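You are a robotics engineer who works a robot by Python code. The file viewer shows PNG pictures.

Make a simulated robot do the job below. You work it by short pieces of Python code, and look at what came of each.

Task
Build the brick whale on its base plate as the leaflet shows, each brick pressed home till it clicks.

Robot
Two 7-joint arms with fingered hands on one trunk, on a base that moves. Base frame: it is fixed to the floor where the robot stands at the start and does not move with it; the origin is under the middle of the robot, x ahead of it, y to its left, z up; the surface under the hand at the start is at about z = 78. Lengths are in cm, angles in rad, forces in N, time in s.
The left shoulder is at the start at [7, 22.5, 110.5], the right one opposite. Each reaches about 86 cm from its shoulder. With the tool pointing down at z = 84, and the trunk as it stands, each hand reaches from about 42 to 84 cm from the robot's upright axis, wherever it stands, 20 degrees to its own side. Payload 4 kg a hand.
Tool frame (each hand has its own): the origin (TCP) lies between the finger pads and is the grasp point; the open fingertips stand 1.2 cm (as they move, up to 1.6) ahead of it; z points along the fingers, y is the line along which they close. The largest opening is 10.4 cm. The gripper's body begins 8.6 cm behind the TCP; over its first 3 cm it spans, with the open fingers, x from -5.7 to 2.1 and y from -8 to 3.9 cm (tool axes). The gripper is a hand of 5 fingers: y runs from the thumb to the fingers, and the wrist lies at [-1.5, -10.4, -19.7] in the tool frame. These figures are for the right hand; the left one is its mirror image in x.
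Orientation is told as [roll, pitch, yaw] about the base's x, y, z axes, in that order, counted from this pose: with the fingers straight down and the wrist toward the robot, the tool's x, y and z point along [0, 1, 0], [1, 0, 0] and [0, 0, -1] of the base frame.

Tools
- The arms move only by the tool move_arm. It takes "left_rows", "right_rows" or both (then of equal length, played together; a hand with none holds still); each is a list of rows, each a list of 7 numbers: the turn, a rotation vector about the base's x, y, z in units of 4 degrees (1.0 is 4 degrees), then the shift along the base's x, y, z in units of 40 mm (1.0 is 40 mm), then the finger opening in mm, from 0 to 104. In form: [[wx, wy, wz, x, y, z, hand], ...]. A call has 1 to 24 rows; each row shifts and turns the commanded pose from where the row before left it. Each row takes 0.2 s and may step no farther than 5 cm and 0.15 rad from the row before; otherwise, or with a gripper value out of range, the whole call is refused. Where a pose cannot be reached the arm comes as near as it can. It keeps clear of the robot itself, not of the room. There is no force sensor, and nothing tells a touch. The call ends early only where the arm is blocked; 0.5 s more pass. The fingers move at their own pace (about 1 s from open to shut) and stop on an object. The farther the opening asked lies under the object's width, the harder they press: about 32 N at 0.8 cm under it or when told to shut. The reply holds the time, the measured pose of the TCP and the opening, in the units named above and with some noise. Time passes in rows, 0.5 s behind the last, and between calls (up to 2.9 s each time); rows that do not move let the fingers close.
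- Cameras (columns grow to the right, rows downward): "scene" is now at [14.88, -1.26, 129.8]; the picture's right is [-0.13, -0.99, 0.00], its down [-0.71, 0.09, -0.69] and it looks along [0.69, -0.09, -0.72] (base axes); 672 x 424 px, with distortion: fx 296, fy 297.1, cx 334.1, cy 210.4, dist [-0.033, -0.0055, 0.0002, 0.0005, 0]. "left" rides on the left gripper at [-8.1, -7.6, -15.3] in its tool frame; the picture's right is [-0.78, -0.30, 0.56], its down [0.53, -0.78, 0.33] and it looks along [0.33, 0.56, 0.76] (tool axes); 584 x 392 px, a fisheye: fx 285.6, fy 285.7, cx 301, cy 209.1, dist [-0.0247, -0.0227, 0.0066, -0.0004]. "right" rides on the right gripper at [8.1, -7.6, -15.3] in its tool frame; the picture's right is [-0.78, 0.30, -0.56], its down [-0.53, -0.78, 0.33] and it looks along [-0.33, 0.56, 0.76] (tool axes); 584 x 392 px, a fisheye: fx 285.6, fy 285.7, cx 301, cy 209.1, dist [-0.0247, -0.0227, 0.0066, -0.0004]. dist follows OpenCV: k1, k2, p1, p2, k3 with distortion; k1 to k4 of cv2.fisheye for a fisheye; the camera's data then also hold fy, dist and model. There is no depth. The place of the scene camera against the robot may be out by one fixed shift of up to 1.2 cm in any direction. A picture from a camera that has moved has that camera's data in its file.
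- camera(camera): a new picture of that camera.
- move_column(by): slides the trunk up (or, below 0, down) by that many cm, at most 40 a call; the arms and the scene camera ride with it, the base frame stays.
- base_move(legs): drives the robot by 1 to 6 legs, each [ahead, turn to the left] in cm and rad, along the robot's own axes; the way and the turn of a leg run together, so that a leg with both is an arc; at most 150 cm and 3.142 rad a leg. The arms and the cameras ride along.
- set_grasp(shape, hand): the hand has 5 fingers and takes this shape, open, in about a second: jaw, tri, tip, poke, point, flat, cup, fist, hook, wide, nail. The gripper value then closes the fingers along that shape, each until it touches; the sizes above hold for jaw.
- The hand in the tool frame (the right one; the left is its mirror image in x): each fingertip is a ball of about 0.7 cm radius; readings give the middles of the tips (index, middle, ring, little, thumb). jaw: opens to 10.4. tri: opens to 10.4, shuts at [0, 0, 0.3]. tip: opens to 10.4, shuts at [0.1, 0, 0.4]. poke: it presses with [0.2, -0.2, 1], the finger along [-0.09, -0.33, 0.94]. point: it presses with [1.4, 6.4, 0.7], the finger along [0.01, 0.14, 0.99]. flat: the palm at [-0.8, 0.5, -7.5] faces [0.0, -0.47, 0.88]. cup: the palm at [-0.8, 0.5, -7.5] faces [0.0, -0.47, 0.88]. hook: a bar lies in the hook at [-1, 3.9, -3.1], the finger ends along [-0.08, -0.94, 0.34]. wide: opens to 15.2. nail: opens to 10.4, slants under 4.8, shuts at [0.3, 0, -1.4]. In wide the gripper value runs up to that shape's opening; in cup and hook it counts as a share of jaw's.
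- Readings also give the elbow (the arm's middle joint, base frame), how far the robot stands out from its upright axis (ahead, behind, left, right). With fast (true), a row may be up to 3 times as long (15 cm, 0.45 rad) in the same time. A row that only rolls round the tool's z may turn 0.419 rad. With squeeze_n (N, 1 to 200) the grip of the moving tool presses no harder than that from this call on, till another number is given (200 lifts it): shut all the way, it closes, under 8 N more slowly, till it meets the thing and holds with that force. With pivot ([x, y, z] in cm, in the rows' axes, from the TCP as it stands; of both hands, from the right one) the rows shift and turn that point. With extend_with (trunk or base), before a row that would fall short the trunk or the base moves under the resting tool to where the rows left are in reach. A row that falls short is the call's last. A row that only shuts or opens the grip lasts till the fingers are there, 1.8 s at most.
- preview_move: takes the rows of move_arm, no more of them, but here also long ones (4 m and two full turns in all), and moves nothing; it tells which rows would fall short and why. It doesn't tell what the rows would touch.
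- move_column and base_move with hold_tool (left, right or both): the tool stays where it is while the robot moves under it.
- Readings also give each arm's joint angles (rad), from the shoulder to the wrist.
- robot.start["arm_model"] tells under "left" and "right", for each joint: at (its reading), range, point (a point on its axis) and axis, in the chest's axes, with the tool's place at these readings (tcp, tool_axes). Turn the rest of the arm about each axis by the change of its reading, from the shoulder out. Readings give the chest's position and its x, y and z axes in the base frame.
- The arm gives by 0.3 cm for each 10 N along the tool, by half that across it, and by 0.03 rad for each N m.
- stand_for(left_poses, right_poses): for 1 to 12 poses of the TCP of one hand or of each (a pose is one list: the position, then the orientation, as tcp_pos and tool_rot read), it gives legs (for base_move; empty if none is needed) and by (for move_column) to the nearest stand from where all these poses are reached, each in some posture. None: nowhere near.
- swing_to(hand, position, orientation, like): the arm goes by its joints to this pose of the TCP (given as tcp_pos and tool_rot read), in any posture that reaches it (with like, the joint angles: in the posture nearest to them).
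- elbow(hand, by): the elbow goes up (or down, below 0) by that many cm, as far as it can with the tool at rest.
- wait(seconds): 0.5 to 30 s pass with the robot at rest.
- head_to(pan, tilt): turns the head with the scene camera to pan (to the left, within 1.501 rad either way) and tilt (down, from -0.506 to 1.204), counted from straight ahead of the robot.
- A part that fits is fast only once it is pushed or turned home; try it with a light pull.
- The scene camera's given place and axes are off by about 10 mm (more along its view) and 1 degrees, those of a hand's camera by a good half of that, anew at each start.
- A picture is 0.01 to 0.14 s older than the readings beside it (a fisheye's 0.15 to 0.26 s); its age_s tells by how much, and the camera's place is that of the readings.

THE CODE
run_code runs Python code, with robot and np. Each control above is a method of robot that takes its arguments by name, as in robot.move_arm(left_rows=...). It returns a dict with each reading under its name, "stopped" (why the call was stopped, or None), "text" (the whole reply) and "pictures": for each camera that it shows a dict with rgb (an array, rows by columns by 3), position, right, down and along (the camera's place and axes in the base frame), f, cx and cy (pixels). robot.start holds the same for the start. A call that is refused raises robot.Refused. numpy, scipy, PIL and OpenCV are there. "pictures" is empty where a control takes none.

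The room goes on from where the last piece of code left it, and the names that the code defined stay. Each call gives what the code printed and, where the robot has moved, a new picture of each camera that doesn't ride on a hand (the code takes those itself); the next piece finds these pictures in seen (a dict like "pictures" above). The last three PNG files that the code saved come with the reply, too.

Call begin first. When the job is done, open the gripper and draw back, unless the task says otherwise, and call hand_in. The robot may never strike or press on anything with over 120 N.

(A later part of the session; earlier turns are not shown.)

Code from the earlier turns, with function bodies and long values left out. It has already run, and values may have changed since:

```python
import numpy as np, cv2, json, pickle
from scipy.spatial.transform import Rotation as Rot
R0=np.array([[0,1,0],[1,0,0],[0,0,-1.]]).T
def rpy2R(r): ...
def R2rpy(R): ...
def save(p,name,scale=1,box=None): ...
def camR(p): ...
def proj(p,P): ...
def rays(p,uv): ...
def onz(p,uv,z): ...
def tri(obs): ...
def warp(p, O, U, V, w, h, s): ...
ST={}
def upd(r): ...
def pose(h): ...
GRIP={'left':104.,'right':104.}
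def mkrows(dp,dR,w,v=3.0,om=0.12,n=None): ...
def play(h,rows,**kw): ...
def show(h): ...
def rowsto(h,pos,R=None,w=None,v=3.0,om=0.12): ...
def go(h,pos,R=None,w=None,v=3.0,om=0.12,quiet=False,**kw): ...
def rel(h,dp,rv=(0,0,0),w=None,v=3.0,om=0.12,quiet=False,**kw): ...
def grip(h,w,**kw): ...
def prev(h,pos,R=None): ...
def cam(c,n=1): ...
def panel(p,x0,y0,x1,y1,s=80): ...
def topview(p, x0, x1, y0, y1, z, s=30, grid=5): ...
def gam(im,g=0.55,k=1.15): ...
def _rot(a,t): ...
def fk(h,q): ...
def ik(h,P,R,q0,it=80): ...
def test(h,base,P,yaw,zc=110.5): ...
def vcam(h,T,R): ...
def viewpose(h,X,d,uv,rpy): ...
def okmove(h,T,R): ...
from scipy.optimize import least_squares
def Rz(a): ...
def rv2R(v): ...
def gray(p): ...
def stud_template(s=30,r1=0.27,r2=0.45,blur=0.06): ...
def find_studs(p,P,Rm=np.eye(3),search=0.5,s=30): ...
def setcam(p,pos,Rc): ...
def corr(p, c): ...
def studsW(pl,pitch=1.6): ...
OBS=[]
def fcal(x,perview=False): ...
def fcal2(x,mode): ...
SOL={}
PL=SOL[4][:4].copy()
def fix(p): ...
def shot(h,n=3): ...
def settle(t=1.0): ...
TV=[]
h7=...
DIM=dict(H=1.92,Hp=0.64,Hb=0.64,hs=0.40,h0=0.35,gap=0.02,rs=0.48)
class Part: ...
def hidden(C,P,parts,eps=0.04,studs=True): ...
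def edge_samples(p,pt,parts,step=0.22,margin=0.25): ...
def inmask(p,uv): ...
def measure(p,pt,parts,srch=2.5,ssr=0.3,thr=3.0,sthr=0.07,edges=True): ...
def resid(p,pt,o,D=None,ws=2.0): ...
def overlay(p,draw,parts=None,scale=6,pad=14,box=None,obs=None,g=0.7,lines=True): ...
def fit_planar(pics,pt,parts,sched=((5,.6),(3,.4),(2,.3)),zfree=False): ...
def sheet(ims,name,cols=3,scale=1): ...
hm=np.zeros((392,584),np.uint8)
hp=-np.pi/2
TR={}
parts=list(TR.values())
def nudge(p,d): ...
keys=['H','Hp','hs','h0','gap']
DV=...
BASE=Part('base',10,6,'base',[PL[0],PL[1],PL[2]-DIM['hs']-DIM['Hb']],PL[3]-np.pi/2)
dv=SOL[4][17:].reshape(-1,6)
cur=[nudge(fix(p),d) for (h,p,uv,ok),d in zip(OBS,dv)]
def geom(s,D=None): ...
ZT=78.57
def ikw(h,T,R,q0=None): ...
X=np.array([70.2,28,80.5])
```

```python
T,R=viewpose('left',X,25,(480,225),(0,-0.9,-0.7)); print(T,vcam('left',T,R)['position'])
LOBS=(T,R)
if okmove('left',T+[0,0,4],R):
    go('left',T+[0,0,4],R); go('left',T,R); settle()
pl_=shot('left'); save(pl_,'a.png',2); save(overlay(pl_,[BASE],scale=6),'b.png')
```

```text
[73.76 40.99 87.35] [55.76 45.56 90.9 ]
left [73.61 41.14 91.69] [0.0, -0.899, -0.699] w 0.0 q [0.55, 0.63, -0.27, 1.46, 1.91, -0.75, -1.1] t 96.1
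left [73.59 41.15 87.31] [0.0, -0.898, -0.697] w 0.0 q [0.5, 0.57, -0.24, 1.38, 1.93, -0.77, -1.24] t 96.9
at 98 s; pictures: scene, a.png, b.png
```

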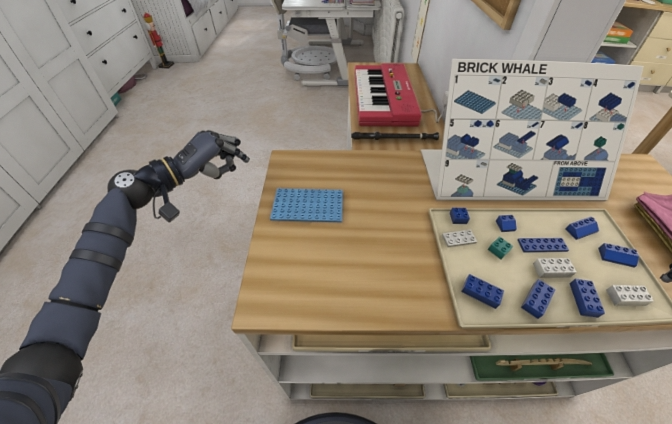

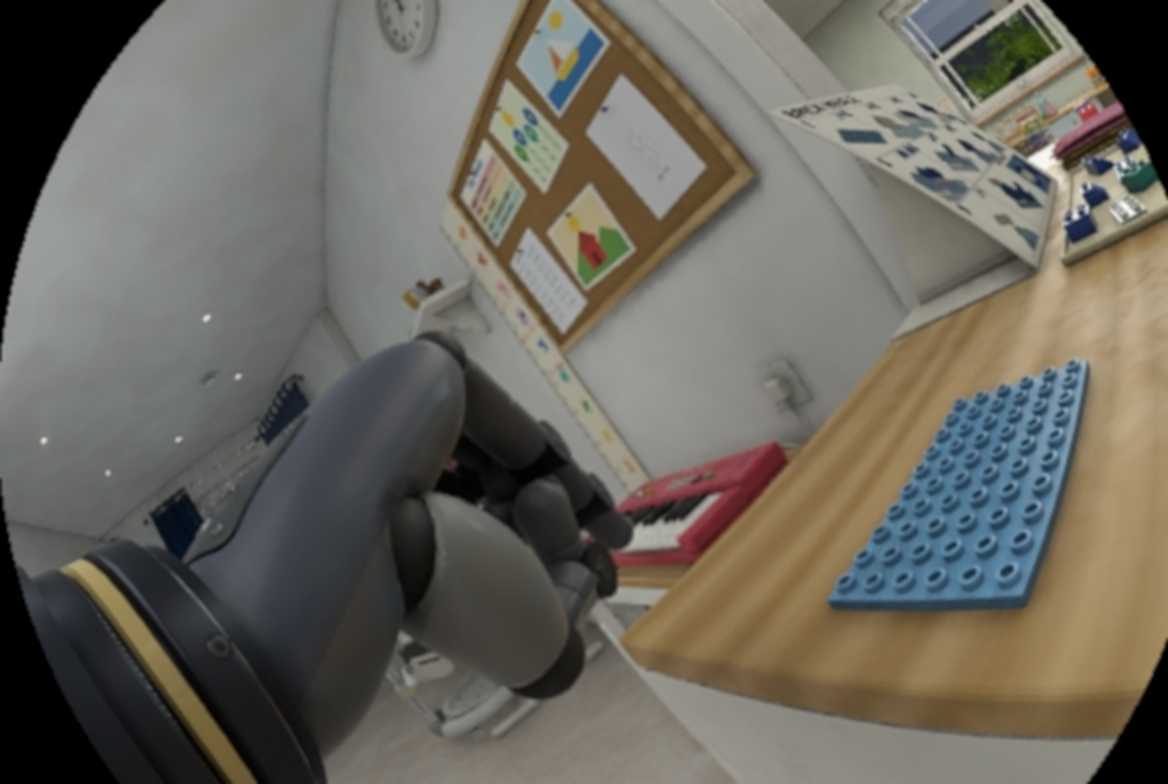

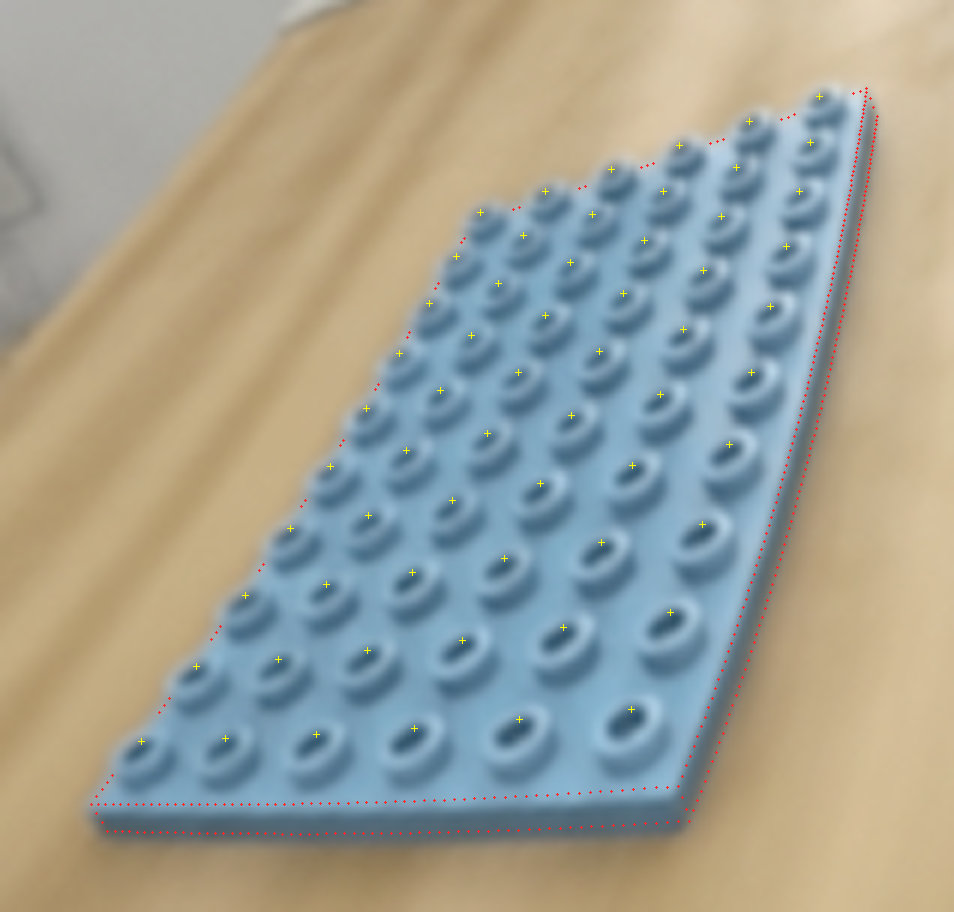

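```python
def regcam(p,known,sched=((3,.45),(2,.3),(1.5,.25)),allparts=None,prior=1.0):
    d=np.zeros(6); allparts=allparts or known
    for sr,ss in sched:
        q=nudge(p,d); O=[measure(q,pt,allparts,sr,ss) for pt in known]
        def f(x):
            q=nudge(p,x); return np.concatenate([resid(q,pt,o) for pt,o in zip(known,O)]+[prior*0.3*np.r_[x[:3]/0.1,x[3:]/0.003]])
        s=least_squares(f,d,loss='soft_l1',f_scale=0.3,x_scale=[.1,.1,.1,.003,.003,.003]); d=s.x
    return nudge(p,d),d,np.median(np.abs(s.fun))
q,d,m=regcam(pl_,[BASE]); print(d*[1,1,1,100,100,100],m)
uv,sc=find_studs(q,studsW(PL),search=0.25); print((sc>0.07).sum())
OBS.append(('left',pl_['raw'],uv,sc>0.07))
s=least_squares(fcal2,np.r_[SOL[4],np.zeros(6)],x_scale='jac',args=(4,)); print(s.x[:4].tolist(),s.x[5:11].tolist(),s.x[11:17].tolist(),s.x[-6:]*[1,1,1,100,100,100])
CC={'left':s.x[5:11].copy(),'right':s.x[11:17].copy()}; dz=s.x[2]-PL[2]; PL=s.x[:4].copy()
BASE.t=np.array([PL[0],PL[1],PL[2]-1.1]); BASE.R=Rz(PL[3]-np.pi/2); ZT+=dz; print(BASE,ZT)
TV=[dict(fix(p),mask=hm) for p in TV]
cur=[nudge(p,d) for p,d in zip(TV,DV)]
for pt in parts: pt.t[2]=ZT; print(fit_planar(cur,pt,parts,((2,.3),)),pt)
```

```text
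[-0.07 -0.12  0.1   0.34 -0.    0.34] 0.0952262313969946
60
[70.32709431040095, 26.55409534772691, 79.20321167806179, 0.10986432910044173] [-0.1395405891168912, -0.5512409771679073, -0.4292582925242305, -0.005913689189503035, -0.0014203578096023306, 0.0005324894684053772] [0.043512222353569024, -0.357989740968562, -0.7165092150792431, -0.003880582072203985, 0.003031979598658608, 0.0015060425088035492] [-0.07 -0.1   0.06  0.11 -0.05  0.24]
base t=[70.327 26.554 78.103] rpy=[0.000 0.000 -1.461] 78.53383000626496
(np.float64(0.16831317280490837), 668) W1 t=[55.935 -37.012 78.534] rpy=[0.000 0.000 -1.471]
(np.float64(0.18454547847148714), 819) W2 t=[60.184 -24.395 78.534] rpy=[0.000 0.000 -1.426]
(np.float64(0.19467509516597098), 654) B1 t=[53.316 -9.398 78.534] rpy=[0.000 0.000 -1.987]
(np.float64(0.20283776658669447), 761) B2 t=[53.187 -19.324 78.534] rpy=[0.000 0.000 -0.611]
(np.float64(0.16293445335973428), 758) B3 t=[54.486 -28.421 78.534] rpy=[0.000 0.000 -0.029]
(np.float64(0.1788350105736651), 494) b22 t=[70.959 -7.530 78.534] rpy=[0.000 0.000 -1.449]
(np.float64(0.13854943679041326), 518) s22 t=[70.314 -17.607 78.534] rpy=[0.000 0.000 -1.360]
(np.float64(0.1677923201340669), 441) S1 t=[71.385 -34.327 78.534] rpy=[0.000 0.000 -1.102]
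(np.float64(0.13992989547992887), 421) S2 t=[65.071 -39.158 78.534] rpy=[0.000 0.000 -1.728]
(np.float64(0.1553708375239321), 544) G t=[63.497 -14.740 78.534] rpy=[0.000 0.000 0.818]
(np.float64(0.15088434174234686), 921) P6 t=[65.975 -24.255 78.534] rpy=[0.000 0.000 -1.419]
(np.float64(0.11931046702883208), 642) P4 t=[65.268 -6.985 78.534] rpy=[0.000 0.000 -1.276]
at 98 s; pictures: none, as the robot has not moved
```

```python
h8=r'''
CMD={}
def sync(h):
    settle(0.8); p=shot(h,1); CMD[h]=(p['T'].copy(),p['R'].copy()); return p
def cshow(h):
    T,R=pose(h); print(h,'at',np.round(T,2),np.round(ST[h+'_tool_rot'],3).tolist(),'| off cmd',np.round(T-CMD[h][0],2),np.round(Rot.from_matrix(R@CMD[h][1].T).as_rotvec(),3).tolist(),'w',ST[h+'_width'],'q',np.round(ST[h+'_joint angles'],1).tolist())
def cgo(h,pos=None,R=None,w=None,v=3.0,om=0.12,n=None,quiet=False,wait=0,check=False,**kw):
    p,Rc=CMD[h]
    pos=p if pos is None else np.asarray(pos,float)
    R=Rc if R is None else np.asarray(R,float)
    if R.shape==(3,): R=rpy2R(R)
    if check:
        t=robot.preview_move(**{h+'_rows':mkrows(pos-p,R@Rc.T,GRIP[h],5,0.15)[:24]})['text']
        if 'every row is in reach' not in t: raise Exception(t)
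    if w is not None: GRIP[h]=float(w)
    r=play(h,mkrows(pos-p,R@Rc.T,GRIP[h],v,om,n),**kw); CMD[h]=(pos.copy(),R.copy())
    if r.get('stopped'):
        print(r['text'][:400]); sync(h); raise Exception('stopped')
    if wait: settle(wait)
    if not quiet: cshow(h)
    return r
def crel(h,dp,rv=(0,0,0),**kw): return cgo(h,CMD[h][0]+np.asarray(dp,float),rv2R(rv)@CMD[h][1],**kw)
'''
open('h8.py','w').write(h8); exec(h8)
sync('left'); sync('right')
pt=TR['W1']; gy=pt.yaw()+np.pi/2
cgo('right',[55,-37,92],[0,0,gy],w=52,check=True,wait=0.5)
cgo('right',[pt.t[0],pt.t[1],ZT+5],wait=1)
p=shot('right'); save(overlay(p,[pt],parts,scale=6,pad=50),'a.png'); print(p['T'],R2rpy(p['R']).round(3).tolist(),ST['right_fingertips'])
```

```text
right at [ 55.07 -36.99  92.15] [0.002, 0.001, 0.094] | off cmd [0.07 0.01 0.15] [0.002, 0.001, -0.005] w 5.24 q [0.5, 2.2, -1.0, 2.0, 2.1, -0.4, -0.2]
right at [ 55.99 -37.16  83.66] [0.002, 0.002, 0.094] | off cmd [ 0.06 -0.15  0.13] [0.002, 0.002, -0.005] w 5.24 q [0.2, 2.1, -0.9, 2.0, 1.9, -0.1, -0.1]
[ 55.95 -37.17  83.72] [0.003, 0.001, 0.094] [[0.77, 3.29, 0.39], [-0.78, 3.31, 0.42], [-2.51, -0.66, -5.5], [-3.66, -0.77, -6.31], [0.01, -3.38, 0.26]]
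at 104 s; pictures: scene, a.png
```

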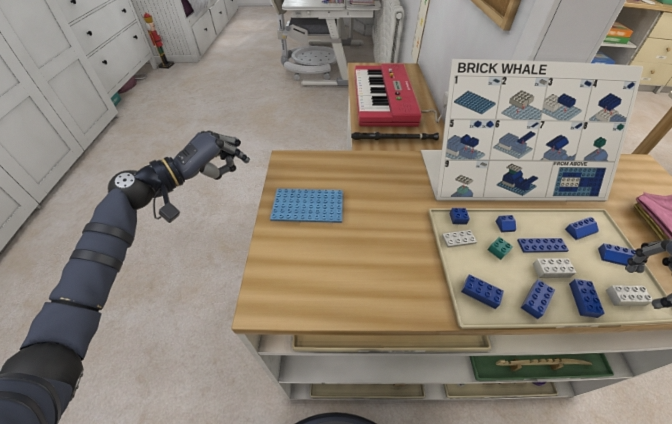

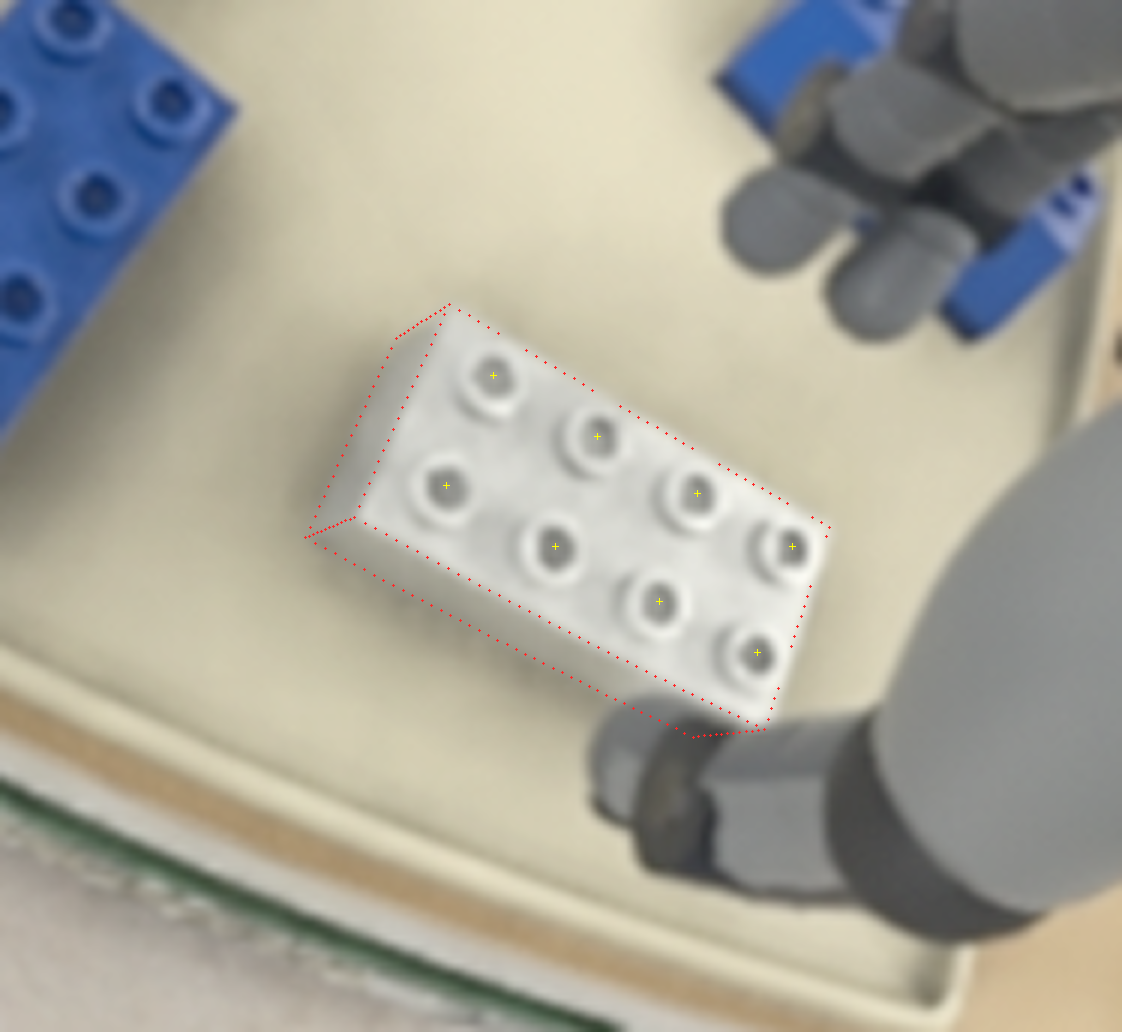

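```python
print(ST['right_elbow'])
r=upd(robot.elbow(hand='right',by=-15)); print(ST['right_elbow']); settle(); cshow('right')
p=shot('right'); print(p['T'],R2rpy(p['R']).round(3).tolist())
```

```text
[23.24, -39.65, 124.79]
[15.68, -42.81, 110.38]
right at [ 56.1  -37.14  83.76] [0.002, 0.002, 0.094] | off cmd [ 0.17 -0.13  0.23] [0.002, 0.002, -0.005] w 5.24 q [1.5, 1.9, -1.8, 2.0, 1.4, -0.7, 0.1]
[ 56.02 -37.16  83.69] [0.003, 0.002, 0.095]
at 107 s; pictures: scene
```

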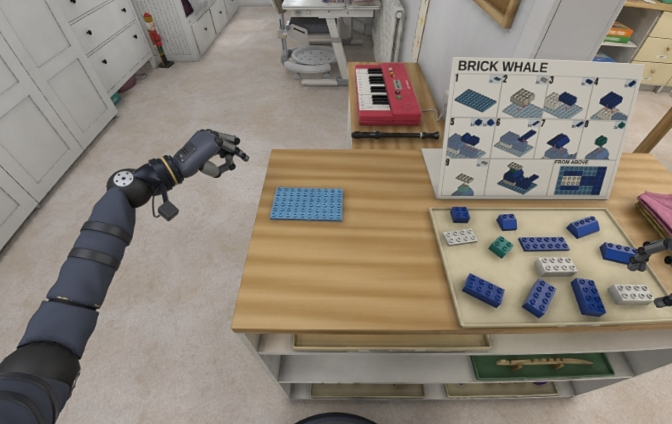

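```python
h9=r'''
def fine(h,pos,R=None,p=None,v=1.0,wait=0.7,**kw):
    # move by the difference between the wanted pose and the one measured in picture p
    if p is None: p=shot(h,1)
    R=p['R'] if R is None else np.asarray(R,float)
    if R.shape==(3,): R=rpy2R(R)
    return cgo(h,CMD[h][0]+np.asarray(pos,float)-p['T'],R@p['R'].T@CMD[h][1],v=v,wait=wait,**kw)
def cgrip(h,w,**kw):
    GRIP[h]=float(w); r=play(h,[[0,0,0,0,0,0,float(w)]],**kw); print('width',ST[h+'_width'],ST[h+'_fingertips']); return r
def fit6(pics,pt,parts,sched=((4,.5),(2.5,.35),(1.5,.25)),prior=(1.0,0.1)):
    t00=pt.t.copy();R00=pt.R.copy(); x=np.zeros(6)
    for sr,ss in sched:
        O=[measure(p,pt,parts,sr,ss) for p in pics]
        def f(x):
            pt.t=t00+x[:3]; pt.R=rv2R(x[3:])@R00
            return np.concatenate([resid(p,pt,o) for p,o in zip(pics,O)]+[0.3*np.r_[x[:3]/prior[0],x[3:]/prior[1]]])
        s=least_squares(f,x,loss='cauchy',f_scale=sr/5,x_scale=[.1,.1,.1,.03,.03,.03]); x=s.x; f(x)
    pt.O=O
    return round(float(np.median(np.abs(s.fun))),3),[(len(o['I']),len(o['K'])) for o in O]
'''
open('h9.py','w').write(h9); exec(h9)
fine('right',[pt.t[0],pt.t[1],ZT+1.7],[0,0,gy],p)
p=shot('right'); print(p['T'])
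cgrip('right',0,squeeze_n=10); cgrip('right',0,squeeze_n=200); settle(0.5); cshow('right')
p=shot('right'); q=pt.copy(); print(fit6([p],q,[q]),q,pt)
save(overlay(p,[q],scale=7,pad=35,obs=q.O),'a.png')
```

```text
right at [ 56.13 -36.87  80.27] [0.007, 0.001, 0.103] | off cmd [ 0.28 -0.    0.19] [0.009, 0.004, -0.001] w 5.24 q [1.5, 1.9, -1.8, 1.9, 1.4, -0.6, 0.1]
[ 56.   -36.81  80.25]
width 2.63 [[0.9, 1.82, 0.39], [-0.83, 1.84, 0.34], [-2.46, -0.69, -5.71], [-3.58, -0.83, -6.34], [-0.11, -2.41, 0.31]]
width 2.08 [[0.46, 1.83, 0.39], [-0.9, 1.76, 0.3], [-2.52, -0.68, -6.27], [-3.62, -0.76, -6.85], [0.05, -2.19, 0.28]]
right at [ 56.12 -36.86  80.29] [0.007, 0.001, 0.103] | off cmd [0.27 0.01 0.21] [0.009, 0.004, -0.001] w 2.08 q [1.5, 1.9, -1.8, 1.9, 1.4, -0.6, 0.1]
(0.124, [(90, 6)]) W1 t=[55.874 -37.219 78.527] rpy=[0.018 -0.022 -1.512] W1 t=[55.935 -37.012 78.534] rpy=[0.000 0.000 -1.471]
at 112 s; pictures: scene, a.png
```

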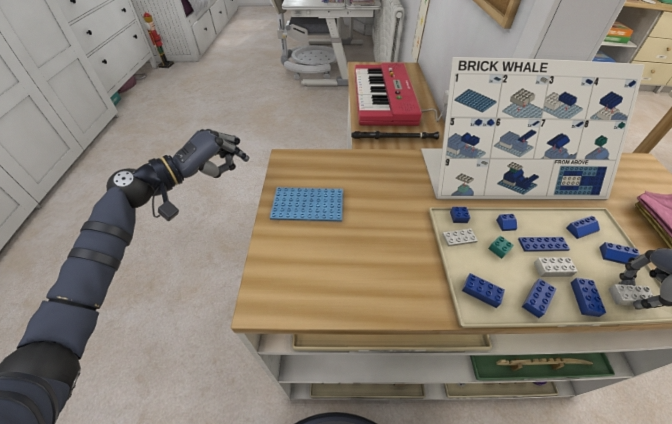

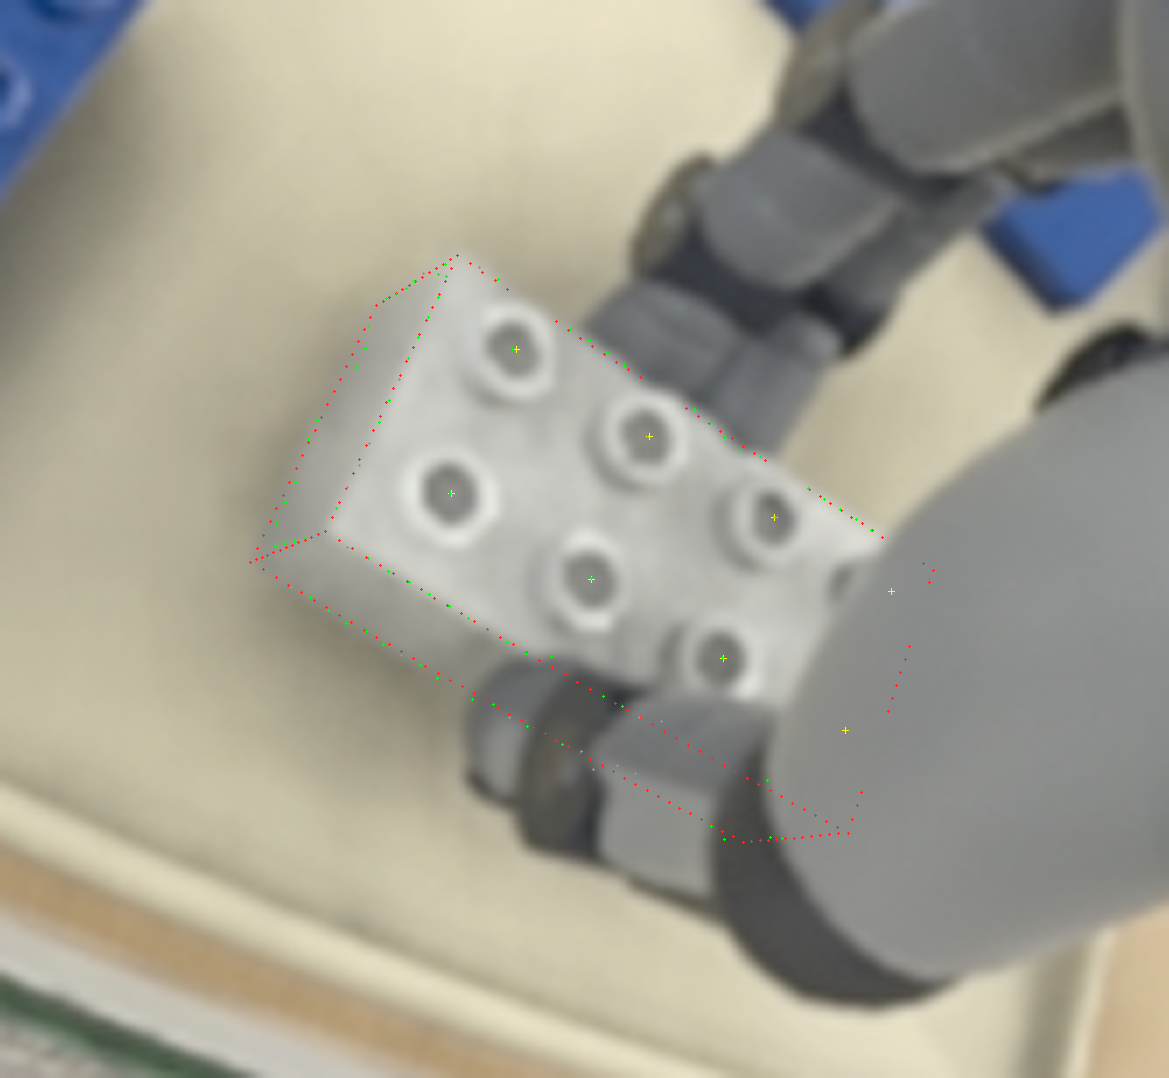

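```python
h10=r'''
def tohand(p,q): return (p['R'].T@(q.t-p['T']), p['R'].T@q.R)
def fromhand(p,q,ih): q.t=p['T']+p['R']@ih[0]; q.R=p['R']@ih[1]; return q
def toolfor(t,R,ih):
    Rt=R@ih[1].T; return np.asarray(t)-Rt@ih[0],Rt
# name: centre (i,j), height of the bottom over the plate's top, turn against the plate
GOAL={'W1':(2.5,3.5,0,0),'W2':(2.5,1.5,0,0)}
def goal(n,B=None):
    B=B or BASE; i,j,z,a=GOAL[n]
    return B.W([(i-4.5)*1.6,(j-2.5)*1.6,DIM['Hb']+z]), B.R@Rz(a)
def err(q,n=None):
    t,R=goal(n or q.name); return BASE.R.T@(q.t-t), BASE.R.T@Rot.from_matrix(q.R@R.T).as_rotvec()
def perr(q,s=''):
    e,r=err(q); print(s,q.name,'off goal (i,j,z) mm',np.round(e*10,2).tolist(),'rot',np.round(r,3).tolist())
def greymask(p,lo=150,sat=22,dil=2):
    im=cv2.GaussianBlur(p['rgb'],(0,0),0.7).astype(int); m=((im.max(2)-im.min(2))<sat)&(im.max(2)<lo)
    m=cv2.morphologyEx(m.astype(np.uint8),cv2.MORPH_OPEN,np.ones((7,7),np.uint8))
    return cv2.dilate(m,np.ones((2*dil+1,2*dil+1),np.uint8))
def ihstr(ih): return 'in hand '+str(np.round(ih[0],3).tolist())+' '+str(np.round(Rot.from_matrix(R0@ih[1]).as_euler('xyz'),3).tolist())
'''
open('h10.py','w').write(h10); exec(h10)
ih=tohand(p,q); print(ihstr(ih))
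crel('right',[0,0,2],v=0.7); crel('right',[0,0,6],v=2,wait=0.5)
p=shot('right'); fromhand(p,q,ih); print(fit6([p],q,[q])); ih=tohand(p,q); print(ihstr(ih))
t,R=goal('W1'); T,Rt=toolfor(t+[0,0,3],R,ih); print(T,R2rpy(Rt))
cgo('right',[60,-5,90],check=True); cgo('right',[T[0],T[1],90],Rt,check=True); cgo('right',T,Rt,v=1.5,wait=1)
pr=shot('right'); pl_=shot('left'); fromhand(pr,q,ih)
save(overlay(pr,[q,BASE],scale=5),'a.png'); save(overlay(pl_,[q,BASE],scale=6),'b.png')
```

```text
in hand [-0.405, -0.155, 1.738] [0.019, -0.027, -1.616]
right at [ 55.94 -36.9   82.3 ] [0.007, 0.001, 0.103] | off cmd [ 0.09 -0.03  0.22] [0.009, 0.004, -0.001] w 1.89 q [1.5, 1.9, -1.8, 2.0, 1.4, -0.7, 0.1]
right at [ 55.86 -36.63  88.19] [0.007, 0.001, 0.103] | off cmd [0.01 0.24 0.11] [0.009, 0.004, -0.001] w 1.89 q [1.5, 2.0, -1.6, 2.0, 1.5, -0.9, 0.1]
(0.136, [(97, 7)])
in hand [-0.321, -0.206, 1.692] [-0.006, -0.026, -1.529]
[71.75 30.2  83.44] [ 0.03 -0.    0.07]
right at [59.98 -4.88 90.07] [0.007, -0.001, 0.103] | off cmd [-0.02  0.12  0.07] [0.009, 0.002, -0.001] w 1.82 q [1.6, 1.2, -1.6, 2.3, 0.9, -1.4, 1.3]
right at [71.73 30.32 90.4 ] [0.031, -0.005, 0.068] | off cmd [-0.02  0.12  0.4 ] [0.005, -0.0, 0.0] w 1.79 q [1.6, -0.0, -1.6, 1.2, 0.9, -1.4, 1.4]
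right at [71.84 30.52 83.62] [0.031, -0.007, 0.069] | off cmd [0.09 0.32 0.18] [0.005, -0.002, 0.001] w 1.99 q [1.4, -0.0, -1.6, 1.2, 0.8, -1.3, 1.4]
at 123 s; pictures: scene, a.png, b.png
```

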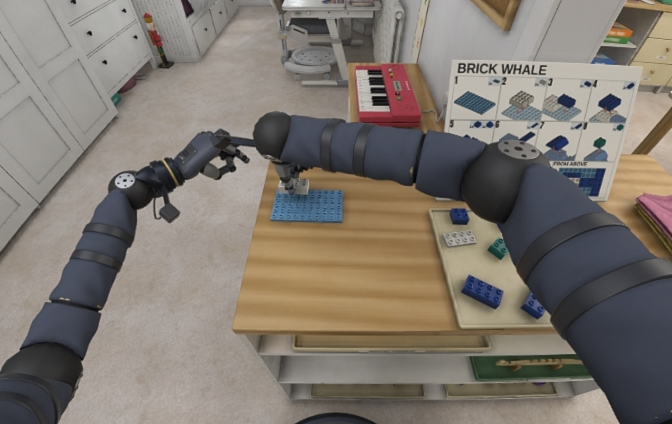

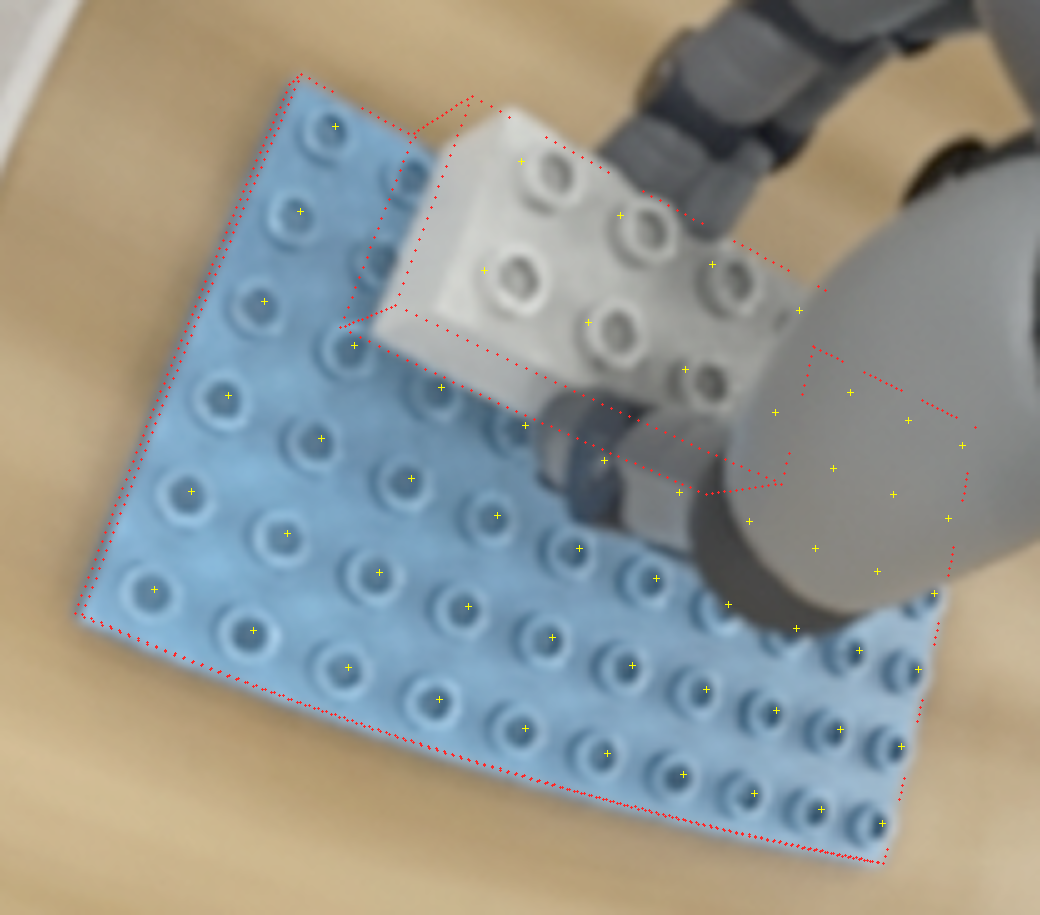

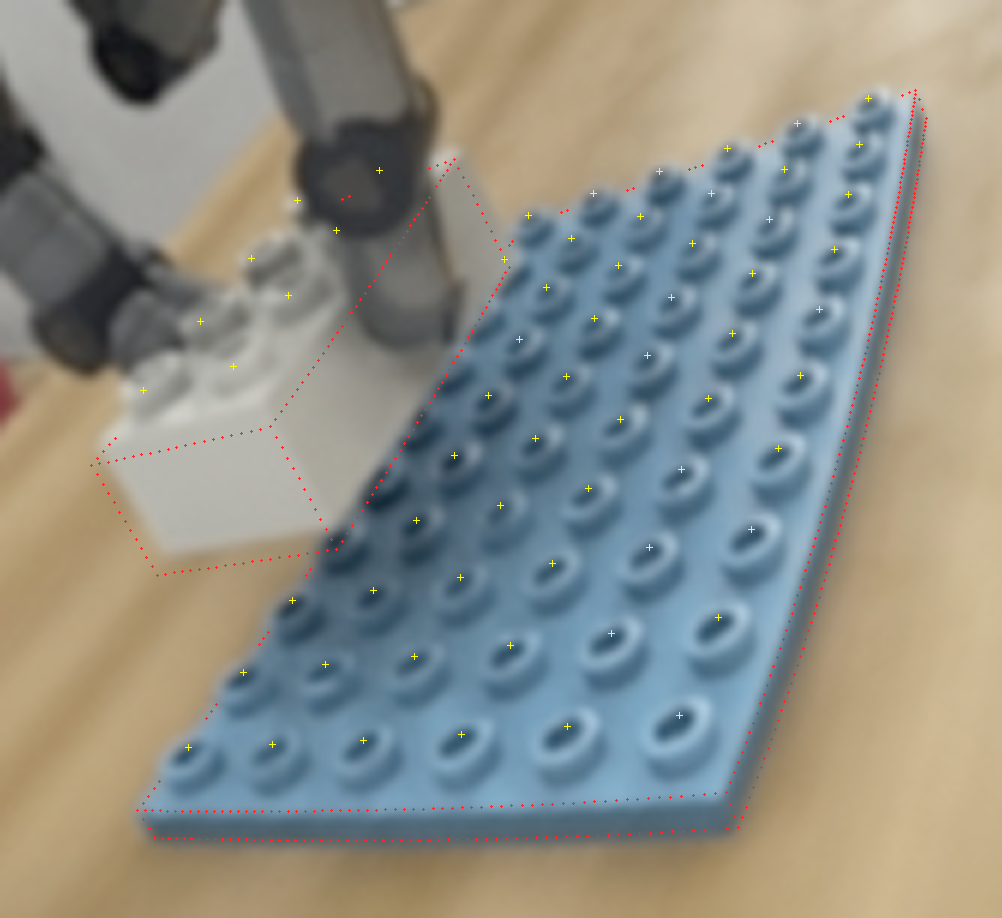

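```python
q.t+=[0.03,-0.42,0]
def track(show=True):
    global ih,pr
    pr=shot('right',2); m=fit6([pr],q,[q]); ih=tohand(pr,q)
    if show: print(ST['clock'],m,ihstr(ih),ST['right_width'],[ST['right_fingertips'][k] for k in(0,1,4)])
track()
for i in range(3):
    settle(1.5); fromhand(pr,q,ih); track()
cgrip('right',0,squeeze_n=12)
for i in range(4):
    settle(1.5); fromhand(pr,q,ih); track()
save(overlay(pr,[q],scale=7,pad=35,obs=q.O),'a.png')
```

```text
123.0 (0.144, [(94, 6)]) in hand [-0.721, -0.269, 1.624] [-0.045, 0.001, -1.558] 1.99 [[0.08, 1.8, 0.44], [-0.92, 1.73, 0.27], [-0.55, -2.23, 0.26]]
124.5 (0.136, [(95, 6)]) in hand [-0.775, -0.265, 1.642] [-0.057, 0.004, -1.515] 2.02 [[0.08, 1.8, 0.44], [-0.99, 1.67, 0.32], [-0.55, -2.23, 0.26]]
126.0 (0.113, [(93, 7)]) in hand [-0.288, -0.255, 1.652] [-0.046, 0.04, -1.481] 1.79 [[0.92, 1.68, 0.48], [-1.05, 1.76, 0.41], [-0.35, -2.23, 0.26]]
127.5 (0.128, [(101, 7)]) in hand [-0.188, -0.26, 1.684] [-0.039, 0.038, -1.479] 1.81 [[0.92, 1.68, 0.48], [-0.96, 1.68, 0.23], [-0.15, -2.13, 0.35]]
width 2.02 [[0.89, 1.8, 0.51], [-1.04, 1.67, 0.28], [-2.44, -0.39, -6.61], [-3.67, -0.6, -6.98], [0.02, -2.27, 0.36]]
129.7 (0.121, [(100, 6)]) in hand [-0.062, -0.313, 1.625] [-0.034, 0.039, -1.544] 2.31 [[0.99, 1.84, 0.51], [-1.01, 1.7, 0.34], [-0.02, -2.35, 0.3]]
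131.2 (0.156, [(103, 6)]) in hand [-0.035, -0.288, 1.68] [-0.036, 0.065, -1.508] 2.24 [[0.99, 1.84, 0.51], [-0.9, 1.7, 0.4], [-0.02, -2.35, 0.3]]
132.7 (0.147, [(102, 6)]) in hand [-0.013, -0.278, 1.723] [-0.035, 0.074, -1.512] 2.24 [[0.99, 1.84, 0.51], [-0.9, 1.7, 0.4], [-0.02, -2.35, 0.3]]
134.2 (0.164, [(102, 6)]) in hand [-0.015, -0.271, 1.725] [-0.034, 0.073, -1.511] 2.24 [[0.99, 1.84, 0.51], [-0.9, 1.7, 0.4], [-0.02, -2.35, 0.3]]
at 134 s; pictures: scene, a.png
```

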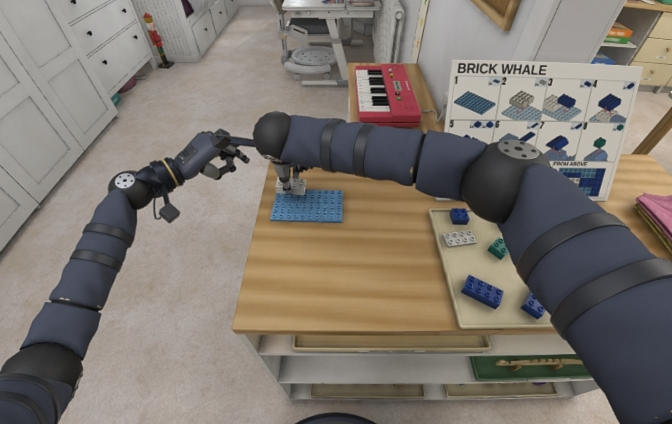

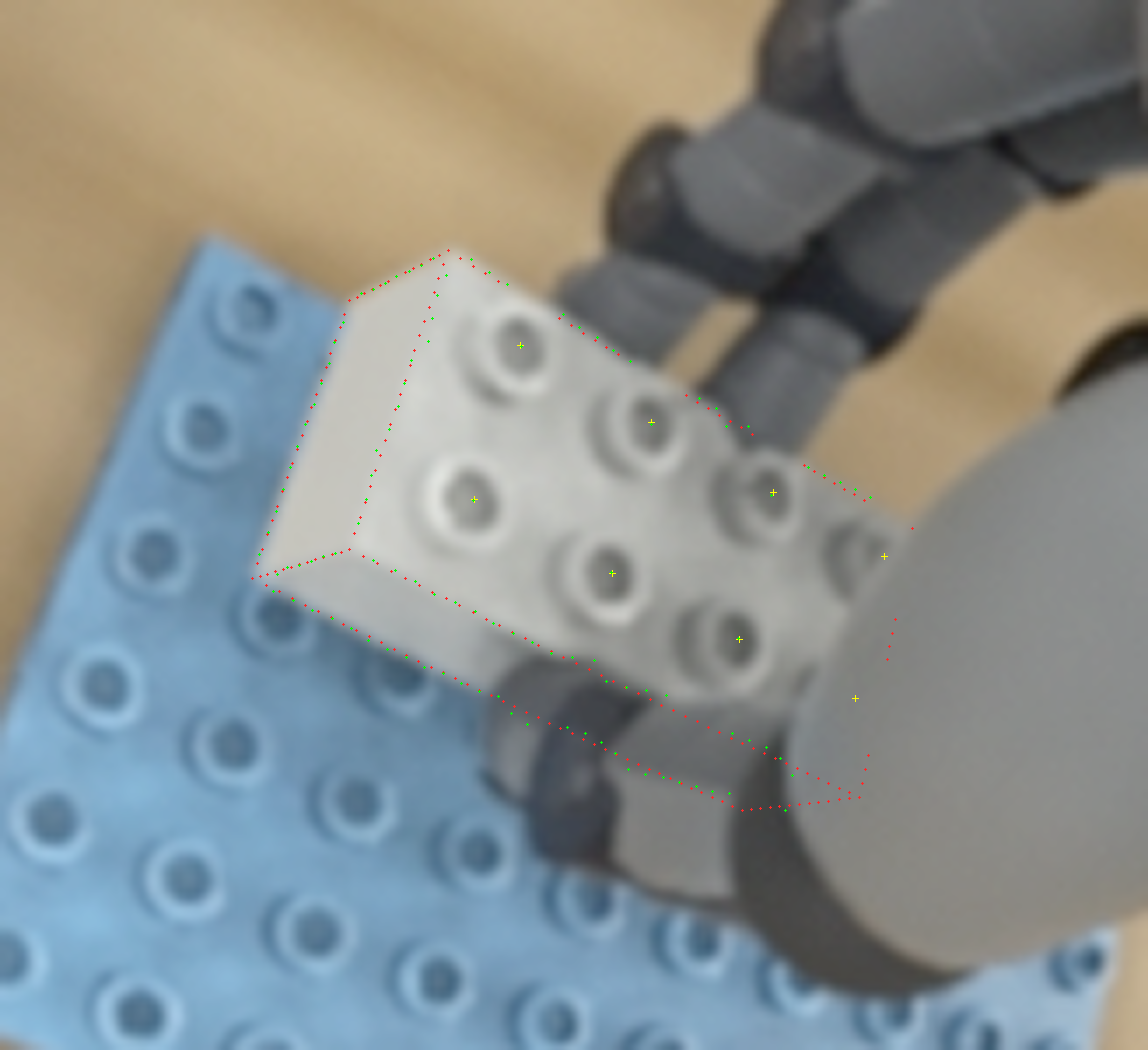

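```python
h11=r'''
BUILT=[]
def look(q,cams=('right','left'),n=2,draw=True,lo=115,wide=False,tag=''):
    global pr,pl_,ih,VIEW
    VIEW=[]; known=[BASE]+BUILT; allp=known+([q] if q else [])
    raw=[shot(c,n) for c in cams]
    if q is not None and ih is not None and 'right' in cams: fromhand(nudge(raw[0],DREG.get('right',np.zeros(6))*0),q,ih)
    for c,p in zip(cams,raw):
        p['mask']=greymask(p,lo)
        p2,d,m=regcam(p,known,allparts=allp); DREG[c]=d; VIEW.append(p2)
        print(' reg',c,np.round(d*[1,1,1,100,100,100],2),round(m,3),end=';')
    if 'right' in cams: pr=VIEW[0]
    if 'left' in cams: pl_=VIEW[-1]
    if q is not None:
        if ih is not None and 'right' in cams: fromhand(pr,q,ih)
        m=fit6(VIEW,q,allp,sched=((7,.7),(4,.5),(2.5,.35),(1.5,.25)) if wide else ((4,.5),(2.5,.35),(1.5,.25)))
        print(' fit',m)
        if ih is not None and 'right' in cams: ih=tohand(pr,q); print(ihstr(ih),'T',np.round(pr['T'],2),'w',ST['right_width'])
        perr(q,tag)
    if draw: drawviews(q)
def drawviews(q,scale=6,lines=True,name='a.png',pad=32):
    allp=[BASE]+BUILT+([q] if q is not None and q not in BUILT else []); ims=[]
    for k,p in enumerate(VIEW):
        foc=[q] if q is not None else BUILT
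        u=np.vstack([proj(p,z.W(z.geom()[0])) for z in foc]); H,W=p['rgb'].shape[:2]
        box=(int(max(0,u[:,0].min()-pad)),int(max(0,u[:,1].min()-pad)),int(min(W,u[:,0].max()+pad)),int(min(H,u[:,1].max()+pad)))
        ims.append(overlay(p,allp,allp,scale,box=box,lines=lines))
    H=max(i.shape[0] for i in ims); save(np.hstack([np.pad(i,((0,H-i.shape[0]),(0,4),(0,0))) for i in ims]),name)
DREG={}
def servo(q,dz,off=(0,0),v=0.8,wait=0.8,rot=True,**kw):
    t,R=goal(q.name); t=t+BASE.R@[off[0],off[1],dz]
    dR=R@q.R.T if rot else np.eye(3)
    T=t+dR@(pr['T']-q.t)
    cgo('right',CMD['right'][0]+T-pr['T'],dR@CMD['right'][1],v=v,om=0.05,wait=wait,quiet=True,**kw)
'''
open('h11.py','w').write(h11); exec(h11)
look(q,draw=False)
servo(q,1.2); look(q)
save(np.hstack([p['rgb']*(1-0.6*p['mask'][...,None]*np.array([0,1,1])) for p in VIEW]).astype(np.uint8),'b.png',1.4)
```

```text
reg right [ 0.1   0.01  0.02 -0.3   0.47  0.02] 0.076; reg left [-0.11 -0.01  0.11  0.11  0.1   0.1 ] 0.091; fit (0.117, [(57, 4), (52, 0)])
in hand [-0.011, -0.289, 1.717] [-0.035, 0.074, -1.515] T [71.87 30.58 83.56] w 2.24
 W1 off goal (i,j,z) mm [-6.81, 0.94, 31.0] rot [-0.033, 0.102, 0.018]
 reg right [ 0.1  -0.01 -0.04 -0.36  0.89  0.  ] 0.068; reg left [-0.1  -0.01  0.11  0.05  0.2   0.04] 0.079; fit (0.121, [(52, 3), (38, 1)])
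in hand [-0.071, -0.269, 1.743] [-0.029, 0.056, -1.516] T [71.76 29.85 81.64] w 2.19
 W1 off goal (i,j,z) mm [2.66, -0.37, 11.6] rot [-0.001, -0.019, -0.003]
at 136 s; pictures: scene, a.png, b.png
```

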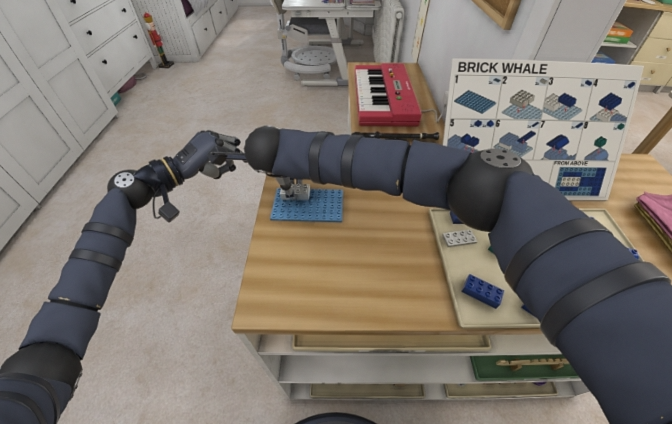

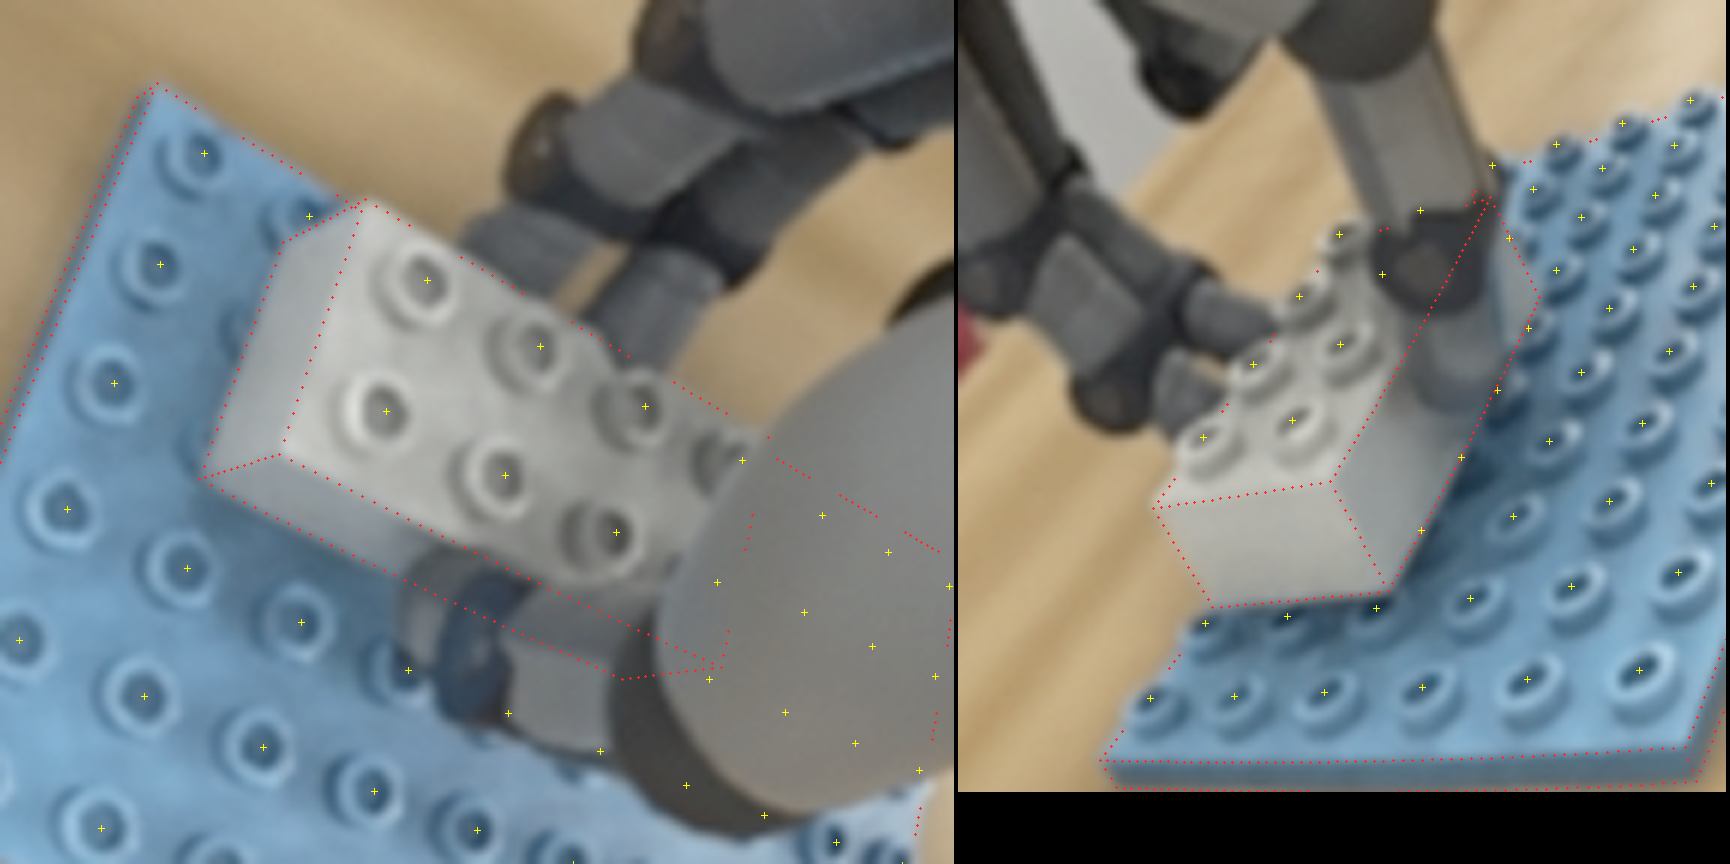

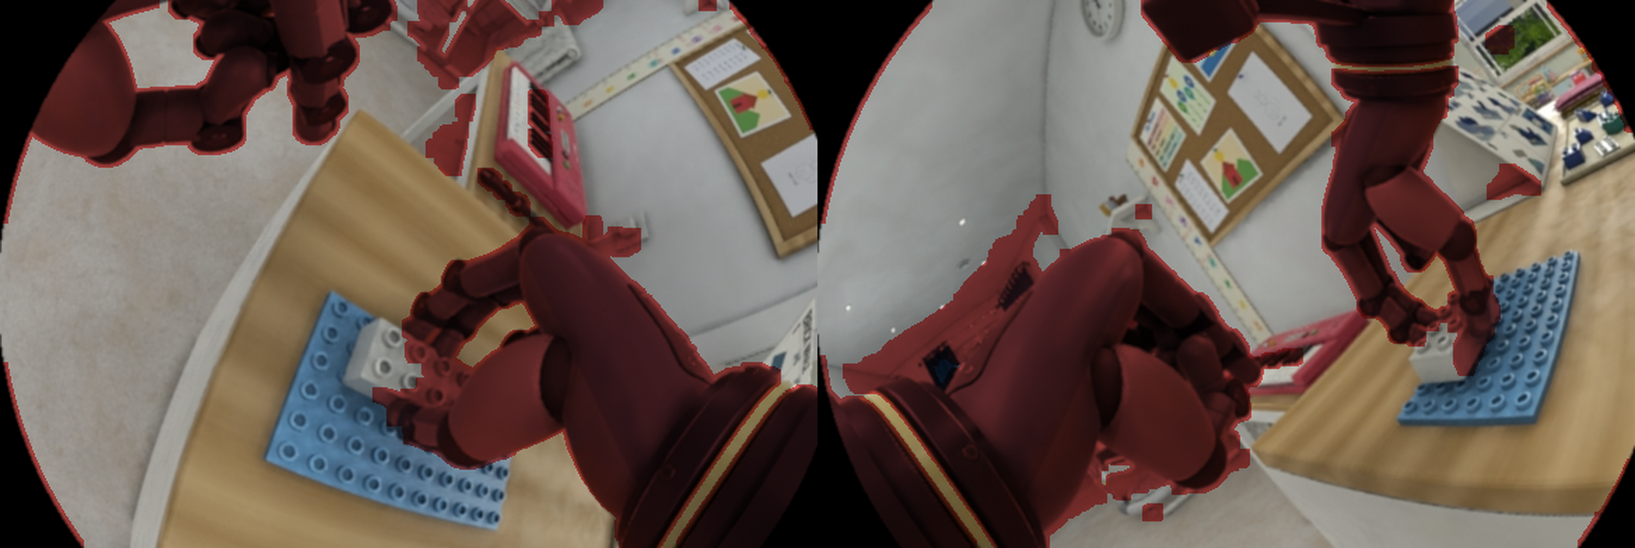

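```python
look(q,lo=75,draw=False)
servo(q,0.8); look(q,lo=75,draw=False)
servo(q,0.7); look(q,lo=75)
```

```text
reg right [ 0.1  -0.01 -0.03 -0.38  0.78 -0.  ] 0.061; reg left [-0.1  -0.02  0.11  0.05  0.2   0.03] 0.078; fit (0.134, [(66, 6), (72, 2)])
in hand [-0.078, -0.288, 1.754] [-0.036, 0.055, -1.519] T [71.76 29.85 81.65] w 2.19
 W1 off goal (i,j,z) mm [2.73, -0.57, 11.53] rot [-0.006, -0.02, -0.006]
 reg right [ 0.18 -0.01 -0.09 -0.32  1.3  -0.1 ] 0.068; reg left [-0.08 -0.02  0.09  0.08  0.21  0.22] 0.077; fit (0.085, [(64, 6), (68, 2)])
in hand [-0.092, -0.304, 1.715] [-0.039, 0.057, -1.506] T [71.78 30.11 81.29] w 2.19
 W1 off goal (i,j,z) mm [-0.05, -0.14, 8.32] rot [-0.007, -0.0, 0.007]
 reg right [-0.02 -0.02 -0.01 -0.37  0.33  0.  ] 0.074; reg left [-0.08 -0.02  0.09  0.1   0.19  0.25] 0.074; fit (0.136, [(65, 6), (69, 2)])
in hand [-0.101, -0.278, 1.777] [-0.038, 0.061, -1.505] T [71.67 30.13 81.2 ] w 2.19
 W1 off goal (i,j,z) mm [-0.22, -0.87, 6.74] rot [0.002, 0.002, 0.009]
at 139 s; pictures: scene, a.png
```

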